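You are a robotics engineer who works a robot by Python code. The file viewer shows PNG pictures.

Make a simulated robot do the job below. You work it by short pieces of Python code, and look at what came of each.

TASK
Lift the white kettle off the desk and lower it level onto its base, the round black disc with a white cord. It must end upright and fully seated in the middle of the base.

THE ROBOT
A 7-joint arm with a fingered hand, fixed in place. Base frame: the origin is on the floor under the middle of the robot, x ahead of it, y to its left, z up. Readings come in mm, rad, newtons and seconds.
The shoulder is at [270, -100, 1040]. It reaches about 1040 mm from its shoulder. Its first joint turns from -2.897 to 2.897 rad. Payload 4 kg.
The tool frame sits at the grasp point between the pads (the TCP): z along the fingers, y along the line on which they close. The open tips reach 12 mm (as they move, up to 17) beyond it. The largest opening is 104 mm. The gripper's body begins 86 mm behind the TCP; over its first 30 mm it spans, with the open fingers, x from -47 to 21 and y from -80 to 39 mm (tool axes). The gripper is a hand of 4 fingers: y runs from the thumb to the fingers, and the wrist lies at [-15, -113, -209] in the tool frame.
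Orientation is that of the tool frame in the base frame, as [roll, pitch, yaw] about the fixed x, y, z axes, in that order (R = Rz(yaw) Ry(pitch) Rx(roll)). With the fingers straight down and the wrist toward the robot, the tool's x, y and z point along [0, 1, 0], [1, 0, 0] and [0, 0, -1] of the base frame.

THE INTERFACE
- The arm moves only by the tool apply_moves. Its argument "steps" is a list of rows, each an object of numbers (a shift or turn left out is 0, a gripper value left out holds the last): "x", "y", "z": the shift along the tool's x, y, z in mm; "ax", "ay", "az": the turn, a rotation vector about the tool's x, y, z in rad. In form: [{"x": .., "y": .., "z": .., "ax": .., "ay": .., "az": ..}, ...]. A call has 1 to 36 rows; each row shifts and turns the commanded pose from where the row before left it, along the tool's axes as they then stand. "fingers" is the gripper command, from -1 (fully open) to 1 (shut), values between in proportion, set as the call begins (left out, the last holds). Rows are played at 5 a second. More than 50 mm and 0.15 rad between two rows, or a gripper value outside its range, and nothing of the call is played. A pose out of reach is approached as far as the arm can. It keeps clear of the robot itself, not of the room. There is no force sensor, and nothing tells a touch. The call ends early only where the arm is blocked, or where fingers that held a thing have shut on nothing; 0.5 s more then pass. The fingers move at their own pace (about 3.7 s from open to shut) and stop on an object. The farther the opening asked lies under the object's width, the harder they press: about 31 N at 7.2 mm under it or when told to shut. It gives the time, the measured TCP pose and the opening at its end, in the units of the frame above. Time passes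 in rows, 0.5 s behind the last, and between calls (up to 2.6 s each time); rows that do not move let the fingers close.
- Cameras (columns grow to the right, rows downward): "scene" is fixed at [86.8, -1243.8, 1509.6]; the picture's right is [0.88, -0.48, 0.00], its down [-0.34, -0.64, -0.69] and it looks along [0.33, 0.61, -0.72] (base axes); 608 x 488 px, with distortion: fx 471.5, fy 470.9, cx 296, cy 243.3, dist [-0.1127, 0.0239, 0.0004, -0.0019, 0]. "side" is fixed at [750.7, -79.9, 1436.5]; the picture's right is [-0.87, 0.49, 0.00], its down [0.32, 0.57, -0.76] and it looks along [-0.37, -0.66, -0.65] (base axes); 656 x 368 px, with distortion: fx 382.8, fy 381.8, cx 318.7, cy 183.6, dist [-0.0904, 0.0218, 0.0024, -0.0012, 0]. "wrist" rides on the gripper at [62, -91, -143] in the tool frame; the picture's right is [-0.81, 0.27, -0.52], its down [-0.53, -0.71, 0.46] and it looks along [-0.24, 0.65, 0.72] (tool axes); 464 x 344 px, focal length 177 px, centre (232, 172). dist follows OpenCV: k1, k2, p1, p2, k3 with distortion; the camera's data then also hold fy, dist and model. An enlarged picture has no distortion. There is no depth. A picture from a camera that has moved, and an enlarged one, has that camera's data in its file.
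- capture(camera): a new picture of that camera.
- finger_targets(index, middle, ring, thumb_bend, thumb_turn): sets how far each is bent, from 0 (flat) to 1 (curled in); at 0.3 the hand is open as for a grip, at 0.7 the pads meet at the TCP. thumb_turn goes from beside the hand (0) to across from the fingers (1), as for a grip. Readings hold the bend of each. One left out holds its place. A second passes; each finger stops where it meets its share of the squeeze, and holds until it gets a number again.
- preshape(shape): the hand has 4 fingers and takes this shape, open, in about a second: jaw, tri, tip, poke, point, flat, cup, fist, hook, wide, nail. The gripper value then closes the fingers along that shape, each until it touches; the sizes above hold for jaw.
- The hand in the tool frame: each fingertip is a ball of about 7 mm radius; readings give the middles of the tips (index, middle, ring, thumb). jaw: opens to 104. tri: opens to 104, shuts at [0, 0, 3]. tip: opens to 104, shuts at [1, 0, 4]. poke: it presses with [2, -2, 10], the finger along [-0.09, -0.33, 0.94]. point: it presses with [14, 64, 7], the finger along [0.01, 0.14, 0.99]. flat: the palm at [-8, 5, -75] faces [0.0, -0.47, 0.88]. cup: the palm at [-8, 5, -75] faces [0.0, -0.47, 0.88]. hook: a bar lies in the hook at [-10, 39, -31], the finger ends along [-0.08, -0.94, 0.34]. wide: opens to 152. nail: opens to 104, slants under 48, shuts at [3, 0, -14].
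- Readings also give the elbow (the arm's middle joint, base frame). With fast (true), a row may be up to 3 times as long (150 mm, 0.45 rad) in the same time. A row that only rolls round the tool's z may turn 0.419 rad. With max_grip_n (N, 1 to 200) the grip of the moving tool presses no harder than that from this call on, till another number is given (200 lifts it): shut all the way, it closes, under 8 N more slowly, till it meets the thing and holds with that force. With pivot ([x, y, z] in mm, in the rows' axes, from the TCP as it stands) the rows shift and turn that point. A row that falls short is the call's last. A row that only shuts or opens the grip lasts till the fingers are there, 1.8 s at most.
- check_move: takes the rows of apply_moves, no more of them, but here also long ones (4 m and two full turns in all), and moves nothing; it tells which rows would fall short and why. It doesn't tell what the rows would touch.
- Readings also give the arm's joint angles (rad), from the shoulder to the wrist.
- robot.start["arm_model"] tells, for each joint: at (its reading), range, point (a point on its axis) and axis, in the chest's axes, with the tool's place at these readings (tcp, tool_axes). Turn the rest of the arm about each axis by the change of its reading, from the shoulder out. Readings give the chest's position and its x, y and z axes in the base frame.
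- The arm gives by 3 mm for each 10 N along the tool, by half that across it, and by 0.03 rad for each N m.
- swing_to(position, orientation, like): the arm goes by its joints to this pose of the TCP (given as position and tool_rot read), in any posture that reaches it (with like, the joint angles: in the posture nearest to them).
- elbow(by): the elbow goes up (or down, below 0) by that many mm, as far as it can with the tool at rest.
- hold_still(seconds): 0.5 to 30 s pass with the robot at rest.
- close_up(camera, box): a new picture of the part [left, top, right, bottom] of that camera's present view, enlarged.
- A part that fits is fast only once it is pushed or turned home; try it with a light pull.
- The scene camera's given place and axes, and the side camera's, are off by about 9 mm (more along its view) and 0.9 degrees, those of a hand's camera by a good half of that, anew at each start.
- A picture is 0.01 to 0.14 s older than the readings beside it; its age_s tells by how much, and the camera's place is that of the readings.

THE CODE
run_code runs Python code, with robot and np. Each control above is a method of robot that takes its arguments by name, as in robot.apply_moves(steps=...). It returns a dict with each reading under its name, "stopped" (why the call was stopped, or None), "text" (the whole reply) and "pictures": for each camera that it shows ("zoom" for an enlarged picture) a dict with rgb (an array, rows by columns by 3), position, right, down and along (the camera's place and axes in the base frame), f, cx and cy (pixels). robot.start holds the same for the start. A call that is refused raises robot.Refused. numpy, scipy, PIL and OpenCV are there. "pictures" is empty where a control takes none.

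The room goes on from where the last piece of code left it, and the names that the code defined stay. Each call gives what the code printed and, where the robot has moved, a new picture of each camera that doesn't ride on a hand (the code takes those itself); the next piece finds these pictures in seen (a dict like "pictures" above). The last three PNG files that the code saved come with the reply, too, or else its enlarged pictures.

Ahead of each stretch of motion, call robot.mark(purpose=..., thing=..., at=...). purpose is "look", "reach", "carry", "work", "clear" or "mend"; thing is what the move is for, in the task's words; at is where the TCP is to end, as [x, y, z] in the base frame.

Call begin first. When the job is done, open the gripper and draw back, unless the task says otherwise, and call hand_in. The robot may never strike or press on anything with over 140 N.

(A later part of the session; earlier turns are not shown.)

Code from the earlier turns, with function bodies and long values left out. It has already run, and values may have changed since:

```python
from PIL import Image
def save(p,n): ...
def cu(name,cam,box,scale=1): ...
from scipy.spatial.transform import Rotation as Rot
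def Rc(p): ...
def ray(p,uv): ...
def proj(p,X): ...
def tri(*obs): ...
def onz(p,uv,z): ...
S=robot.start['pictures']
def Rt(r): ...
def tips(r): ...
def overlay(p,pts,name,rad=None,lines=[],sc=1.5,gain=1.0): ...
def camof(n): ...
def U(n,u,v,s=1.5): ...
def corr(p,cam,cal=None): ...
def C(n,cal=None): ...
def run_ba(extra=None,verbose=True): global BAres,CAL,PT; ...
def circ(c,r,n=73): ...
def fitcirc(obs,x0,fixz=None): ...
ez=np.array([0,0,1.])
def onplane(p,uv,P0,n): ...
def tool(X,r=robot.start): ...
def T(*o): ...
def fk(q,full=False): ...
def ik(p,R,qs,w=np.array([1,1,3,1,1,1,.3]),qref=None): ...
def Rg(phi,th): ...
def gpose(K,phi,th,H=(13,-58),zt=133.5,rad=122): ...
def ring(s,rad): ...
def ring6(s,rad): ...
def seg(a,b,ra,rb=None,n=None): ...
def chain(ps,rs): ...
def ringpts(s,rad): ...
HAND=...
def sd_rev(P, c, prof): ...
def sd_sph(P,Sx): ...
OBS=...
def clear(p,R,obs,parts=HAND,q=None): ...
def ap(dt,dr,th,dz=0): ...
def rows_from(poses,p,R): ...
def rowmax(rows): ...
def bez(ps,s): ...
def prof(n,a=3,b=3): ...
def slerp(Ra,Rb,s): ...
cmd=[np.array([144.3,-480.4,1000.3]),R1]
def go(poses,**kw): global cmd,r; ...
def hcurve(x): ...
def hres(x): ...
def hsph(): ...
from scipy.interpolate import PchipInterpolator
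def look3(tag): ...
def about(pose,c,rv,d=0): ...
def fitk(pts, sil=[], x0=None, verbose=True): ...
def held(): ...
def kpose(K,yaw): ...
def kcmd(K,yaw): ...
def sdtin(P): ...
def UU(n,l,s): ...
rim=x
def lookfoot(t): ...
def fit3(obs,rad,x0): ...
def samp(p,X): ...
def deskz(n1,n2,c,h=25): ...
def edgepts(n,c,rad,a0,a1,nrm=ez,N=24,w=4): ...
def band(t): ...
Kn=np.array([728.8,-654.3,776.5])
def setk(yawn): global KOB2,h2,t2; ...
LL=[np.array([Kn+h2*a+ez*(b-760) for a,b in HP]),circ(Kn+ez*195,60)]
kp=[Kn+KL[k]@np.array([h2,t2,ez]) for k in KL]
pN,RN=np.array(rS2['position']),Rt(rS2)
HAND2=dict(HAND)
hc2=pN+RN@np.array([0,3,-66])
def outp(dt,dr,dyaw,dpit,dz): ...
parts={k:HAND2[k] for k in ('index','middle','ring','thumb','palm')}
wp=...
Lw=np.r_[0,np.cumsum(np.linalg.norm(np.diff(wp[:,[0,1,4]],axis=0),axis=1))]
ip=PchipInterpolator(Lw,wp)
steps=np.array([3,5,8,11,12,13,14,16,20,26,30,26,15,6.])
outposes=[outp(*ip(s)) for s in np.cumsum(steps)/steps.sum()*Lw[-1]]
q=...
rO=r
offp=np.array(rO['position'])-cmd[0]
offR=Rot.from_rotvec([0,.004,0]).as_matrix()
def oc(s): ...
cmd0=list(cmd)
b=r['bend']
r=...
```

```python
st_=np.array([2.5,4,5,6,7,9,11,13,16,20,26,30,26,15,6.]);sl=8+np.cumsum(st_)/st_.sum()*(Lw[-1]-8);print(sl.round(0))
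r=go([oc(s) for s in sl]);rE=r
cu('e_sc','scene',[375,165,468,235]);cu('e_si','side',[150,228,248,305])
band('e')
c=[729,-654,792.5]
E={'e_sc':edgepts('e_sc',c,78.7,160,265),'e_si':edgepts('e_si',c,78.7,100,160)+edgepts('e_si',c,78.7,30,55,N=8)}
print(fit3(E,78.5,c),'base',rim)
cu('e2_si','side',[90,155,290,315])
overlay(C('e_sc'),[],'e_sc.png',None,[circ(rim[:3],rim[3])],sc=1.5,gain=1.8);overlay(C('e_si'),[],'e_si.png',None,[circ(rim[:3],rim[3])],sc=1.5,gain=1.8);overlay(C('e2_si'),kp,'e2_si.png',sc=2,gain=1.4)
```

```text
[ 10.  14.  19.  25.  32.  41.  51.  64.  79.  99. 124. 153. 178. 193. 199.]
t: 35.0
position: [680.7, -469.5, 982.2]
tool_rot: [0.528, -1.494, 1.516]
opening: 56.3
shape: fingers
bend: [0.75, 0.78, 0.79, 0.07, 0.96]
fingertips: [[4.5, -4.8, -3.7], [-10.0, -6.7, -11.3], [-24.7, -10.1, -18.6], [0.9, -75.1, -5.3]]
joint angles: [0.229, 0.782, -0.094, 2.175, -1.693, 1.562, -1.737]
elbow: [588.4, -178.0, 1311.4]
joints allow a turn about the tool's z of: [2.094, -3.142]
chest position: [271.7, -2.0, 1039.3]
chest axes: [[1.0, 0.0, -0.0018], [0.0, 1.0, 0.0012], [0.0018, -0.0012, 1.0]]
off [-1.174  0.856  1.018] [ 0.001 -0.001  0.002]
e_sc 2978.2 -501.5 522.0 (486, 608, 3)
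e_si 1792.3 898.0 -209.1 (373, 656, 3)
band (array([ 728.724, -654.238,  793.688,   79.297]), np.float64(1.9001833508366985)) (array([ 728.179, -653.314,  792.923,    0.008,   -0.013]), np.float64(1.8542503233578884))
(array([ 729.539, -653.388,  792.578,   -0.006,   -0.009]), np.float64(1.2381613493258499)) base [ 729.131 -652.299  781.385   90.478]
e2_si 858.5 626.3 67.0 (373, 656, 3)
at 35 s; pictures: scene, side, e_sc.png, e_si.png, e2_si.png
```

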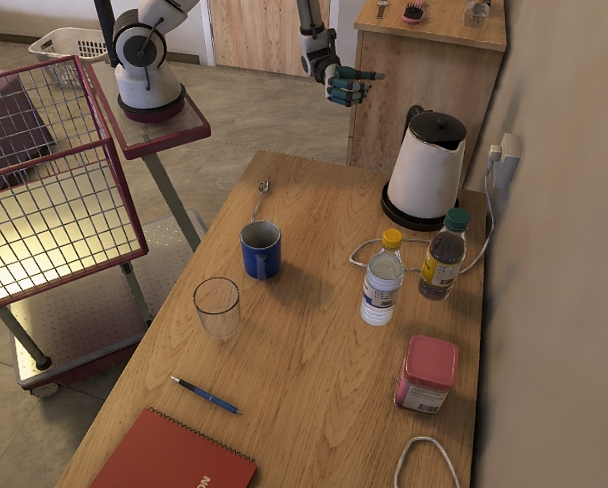

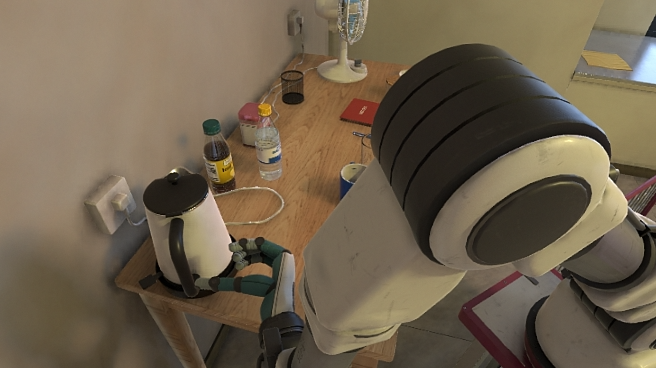

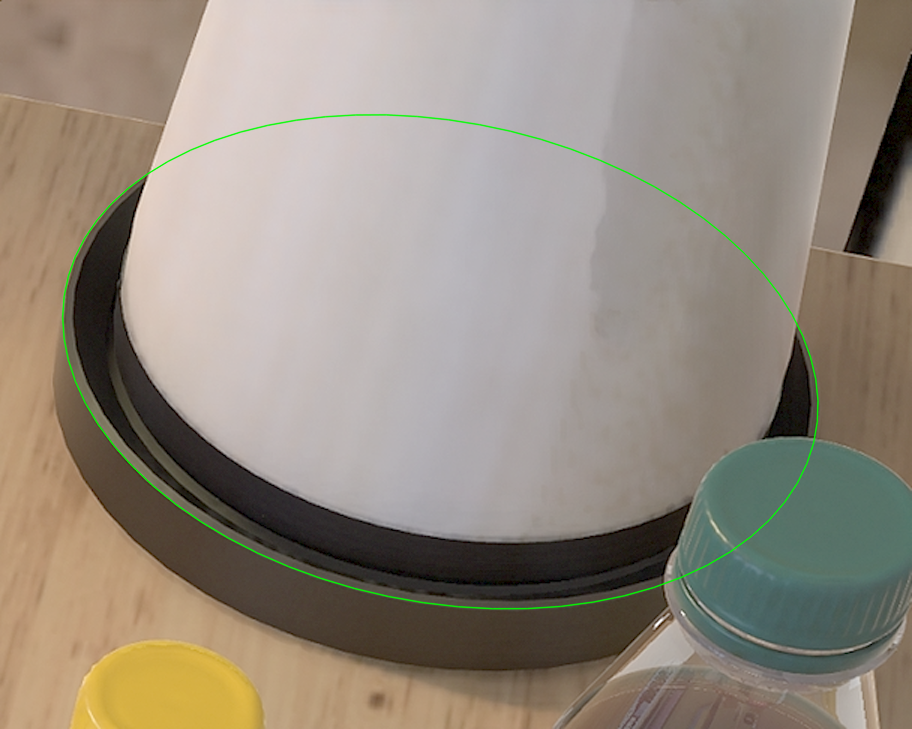

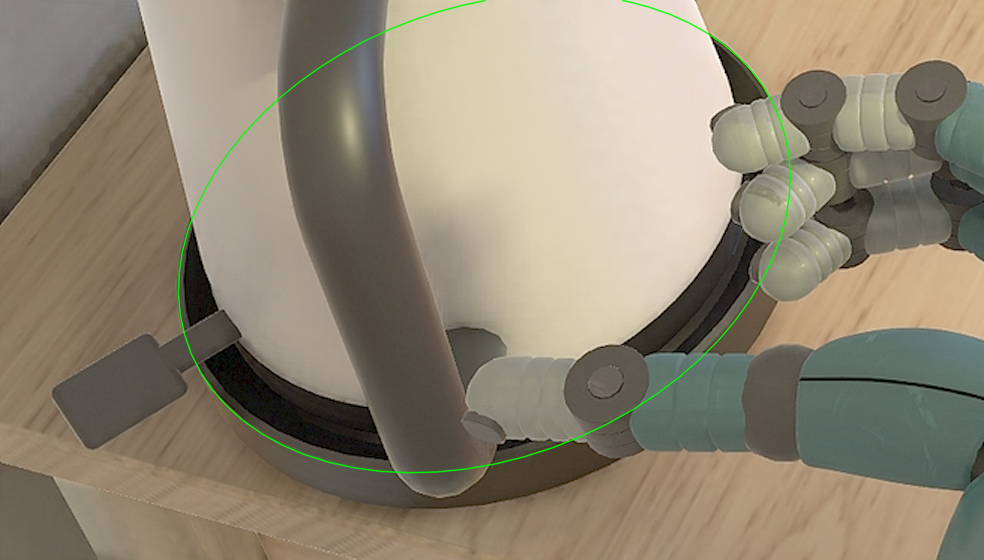

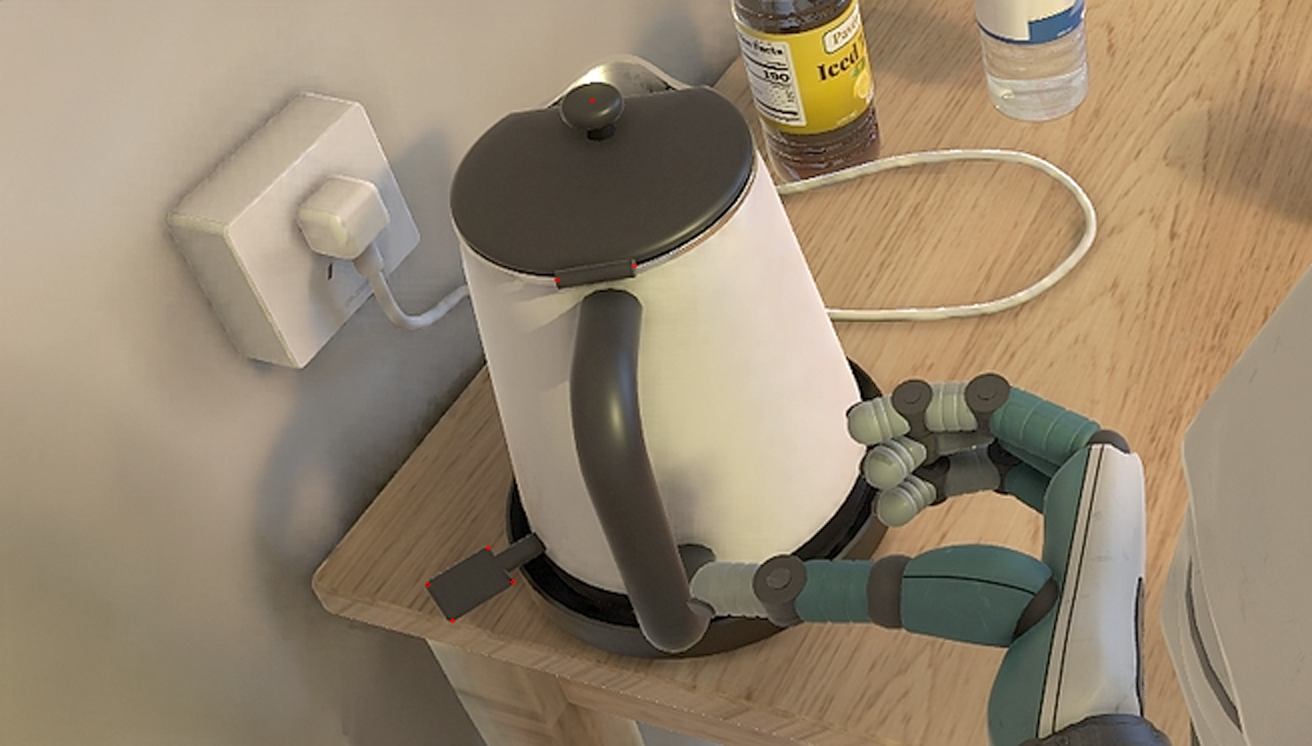

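```python
E={'e_sc':edgepts('e_sc',c,78.7,160,265),'e_si':edgepts('e_si',c,78.7,122,150,N=12)+edgepts('e_si',c,78.7,30,55,N=8)}
x,e=fit3(E,78.5,c);print(x,e,'off centre',np.linalg.norm(x[:2]-rim[:2]),'tilt',np.degrees(np.hypot(*x[3:])),'underside z',x[2]-17)
print('hand clearance',clear(np.array(rE['position']),Rt(rE),KOB2,HAND2)[0])
now=robot.capture(camera='scene')['pictures']['scene']['rgb']
Image.fromarray(np.hstack([S['scene']['rgb'],now,np.clip(3*np.abs(now.astype(int)-S['scene']['rgb']),0,255).astype(np.uint8)])).save('cmp.png')
```

```text
[ 729.689 -654.73   792.004   -0.005    0.016] 0.6598393138104512 off centre 2.4936582755521925 tilt 0.9725293447374095 underside z 775.0040506738587
hand clearance (97.3, 'thumb', 'handle')
at 35 s; pictures: cmp.png
```

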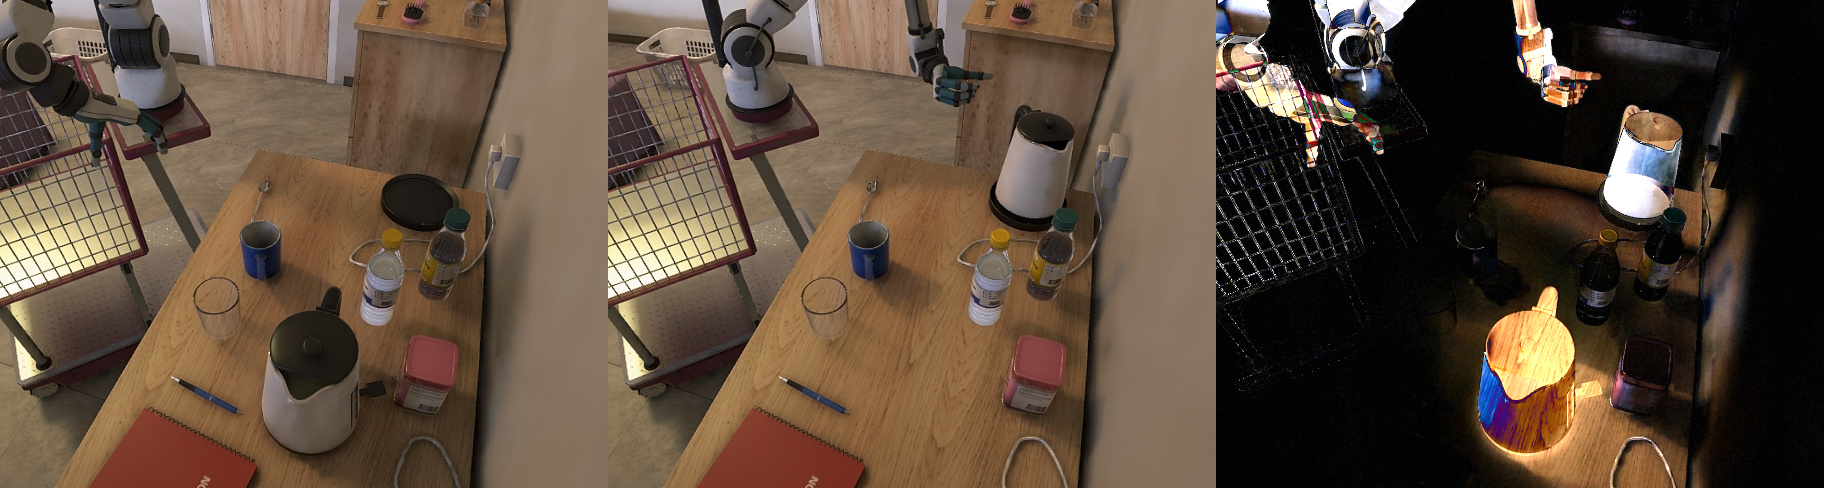

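```python
for n,l in E.items(): print(n,np.array([np.linalg.norm(onz(C(n),uv,792.55)[:2]-Kn[:2])-78.5 for uv in l]).round(1))
E={n:[uv for uv in l if abs(np.linalg.norm(onz(C(n),uv,792.55)[:2]-Kn[:2])-78.5)<.8] for n,l in E.items()};print(fit3(E,78.5,c))
cu('e3_sc','scene',[390,100,480,170]);overlay(C('e3_sc'),kp[:3],'e3_sc.png',None,[circ(Kn+ez*195,60.5)],sc=1.5,gain=1.4)
cu('e3_si','side',[130,160,225,240]);overlay(C('e3_si'),kp[:3],'e3_si.png',None,[circ(Kn+ez*195,60.5)],sc=1.5,gain=1.4)
```

```text
e_sc [ 0.1  0.  -0.  -0.1 -0.2 -0.2 -0.3 -0.2 -0.2 -0.3 -0.4 -0.3 -0.2 -0.3 -0.3 -0.4 -0.4 -0.4 -0.4 -0.4 -0.5 -0.4 -0.3 -0.3]
e_si [ 0.1  0.1  0.   0.1 -0.   0.  -0.  -0.1 -1.1 -1.  -0.8 -0.   1.   1.   0.9  1.   1.   0.8]
(array([ 729.101, -654.528,  792.451,   -0.002,    0.009]), np.float64(0.5634725254241602))
e3_sc 3017.8 -607.0 953.4 (486, 608, 3)
e3_si 1742.7 980.8 111.0 (373, 656, 3)
at 35 s; pictures: e3_sc.png, e3_si.png
```

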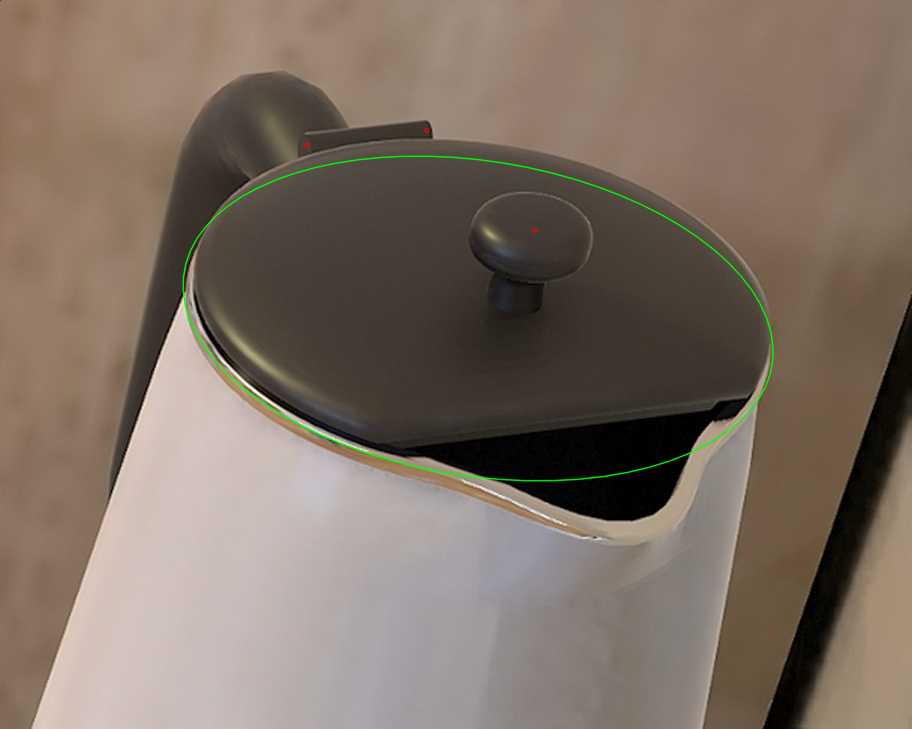

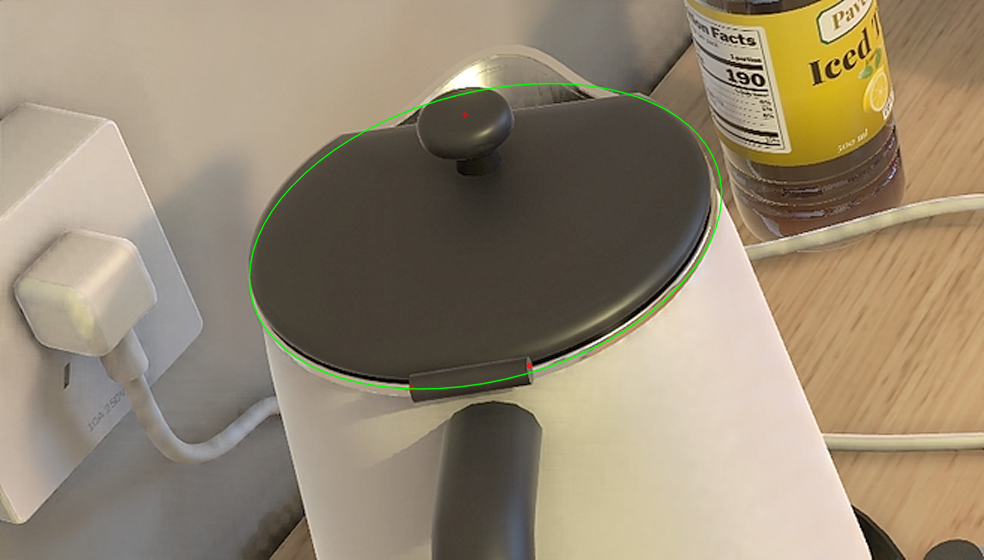

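Request:
hand_in()

```text
Handed in.
```

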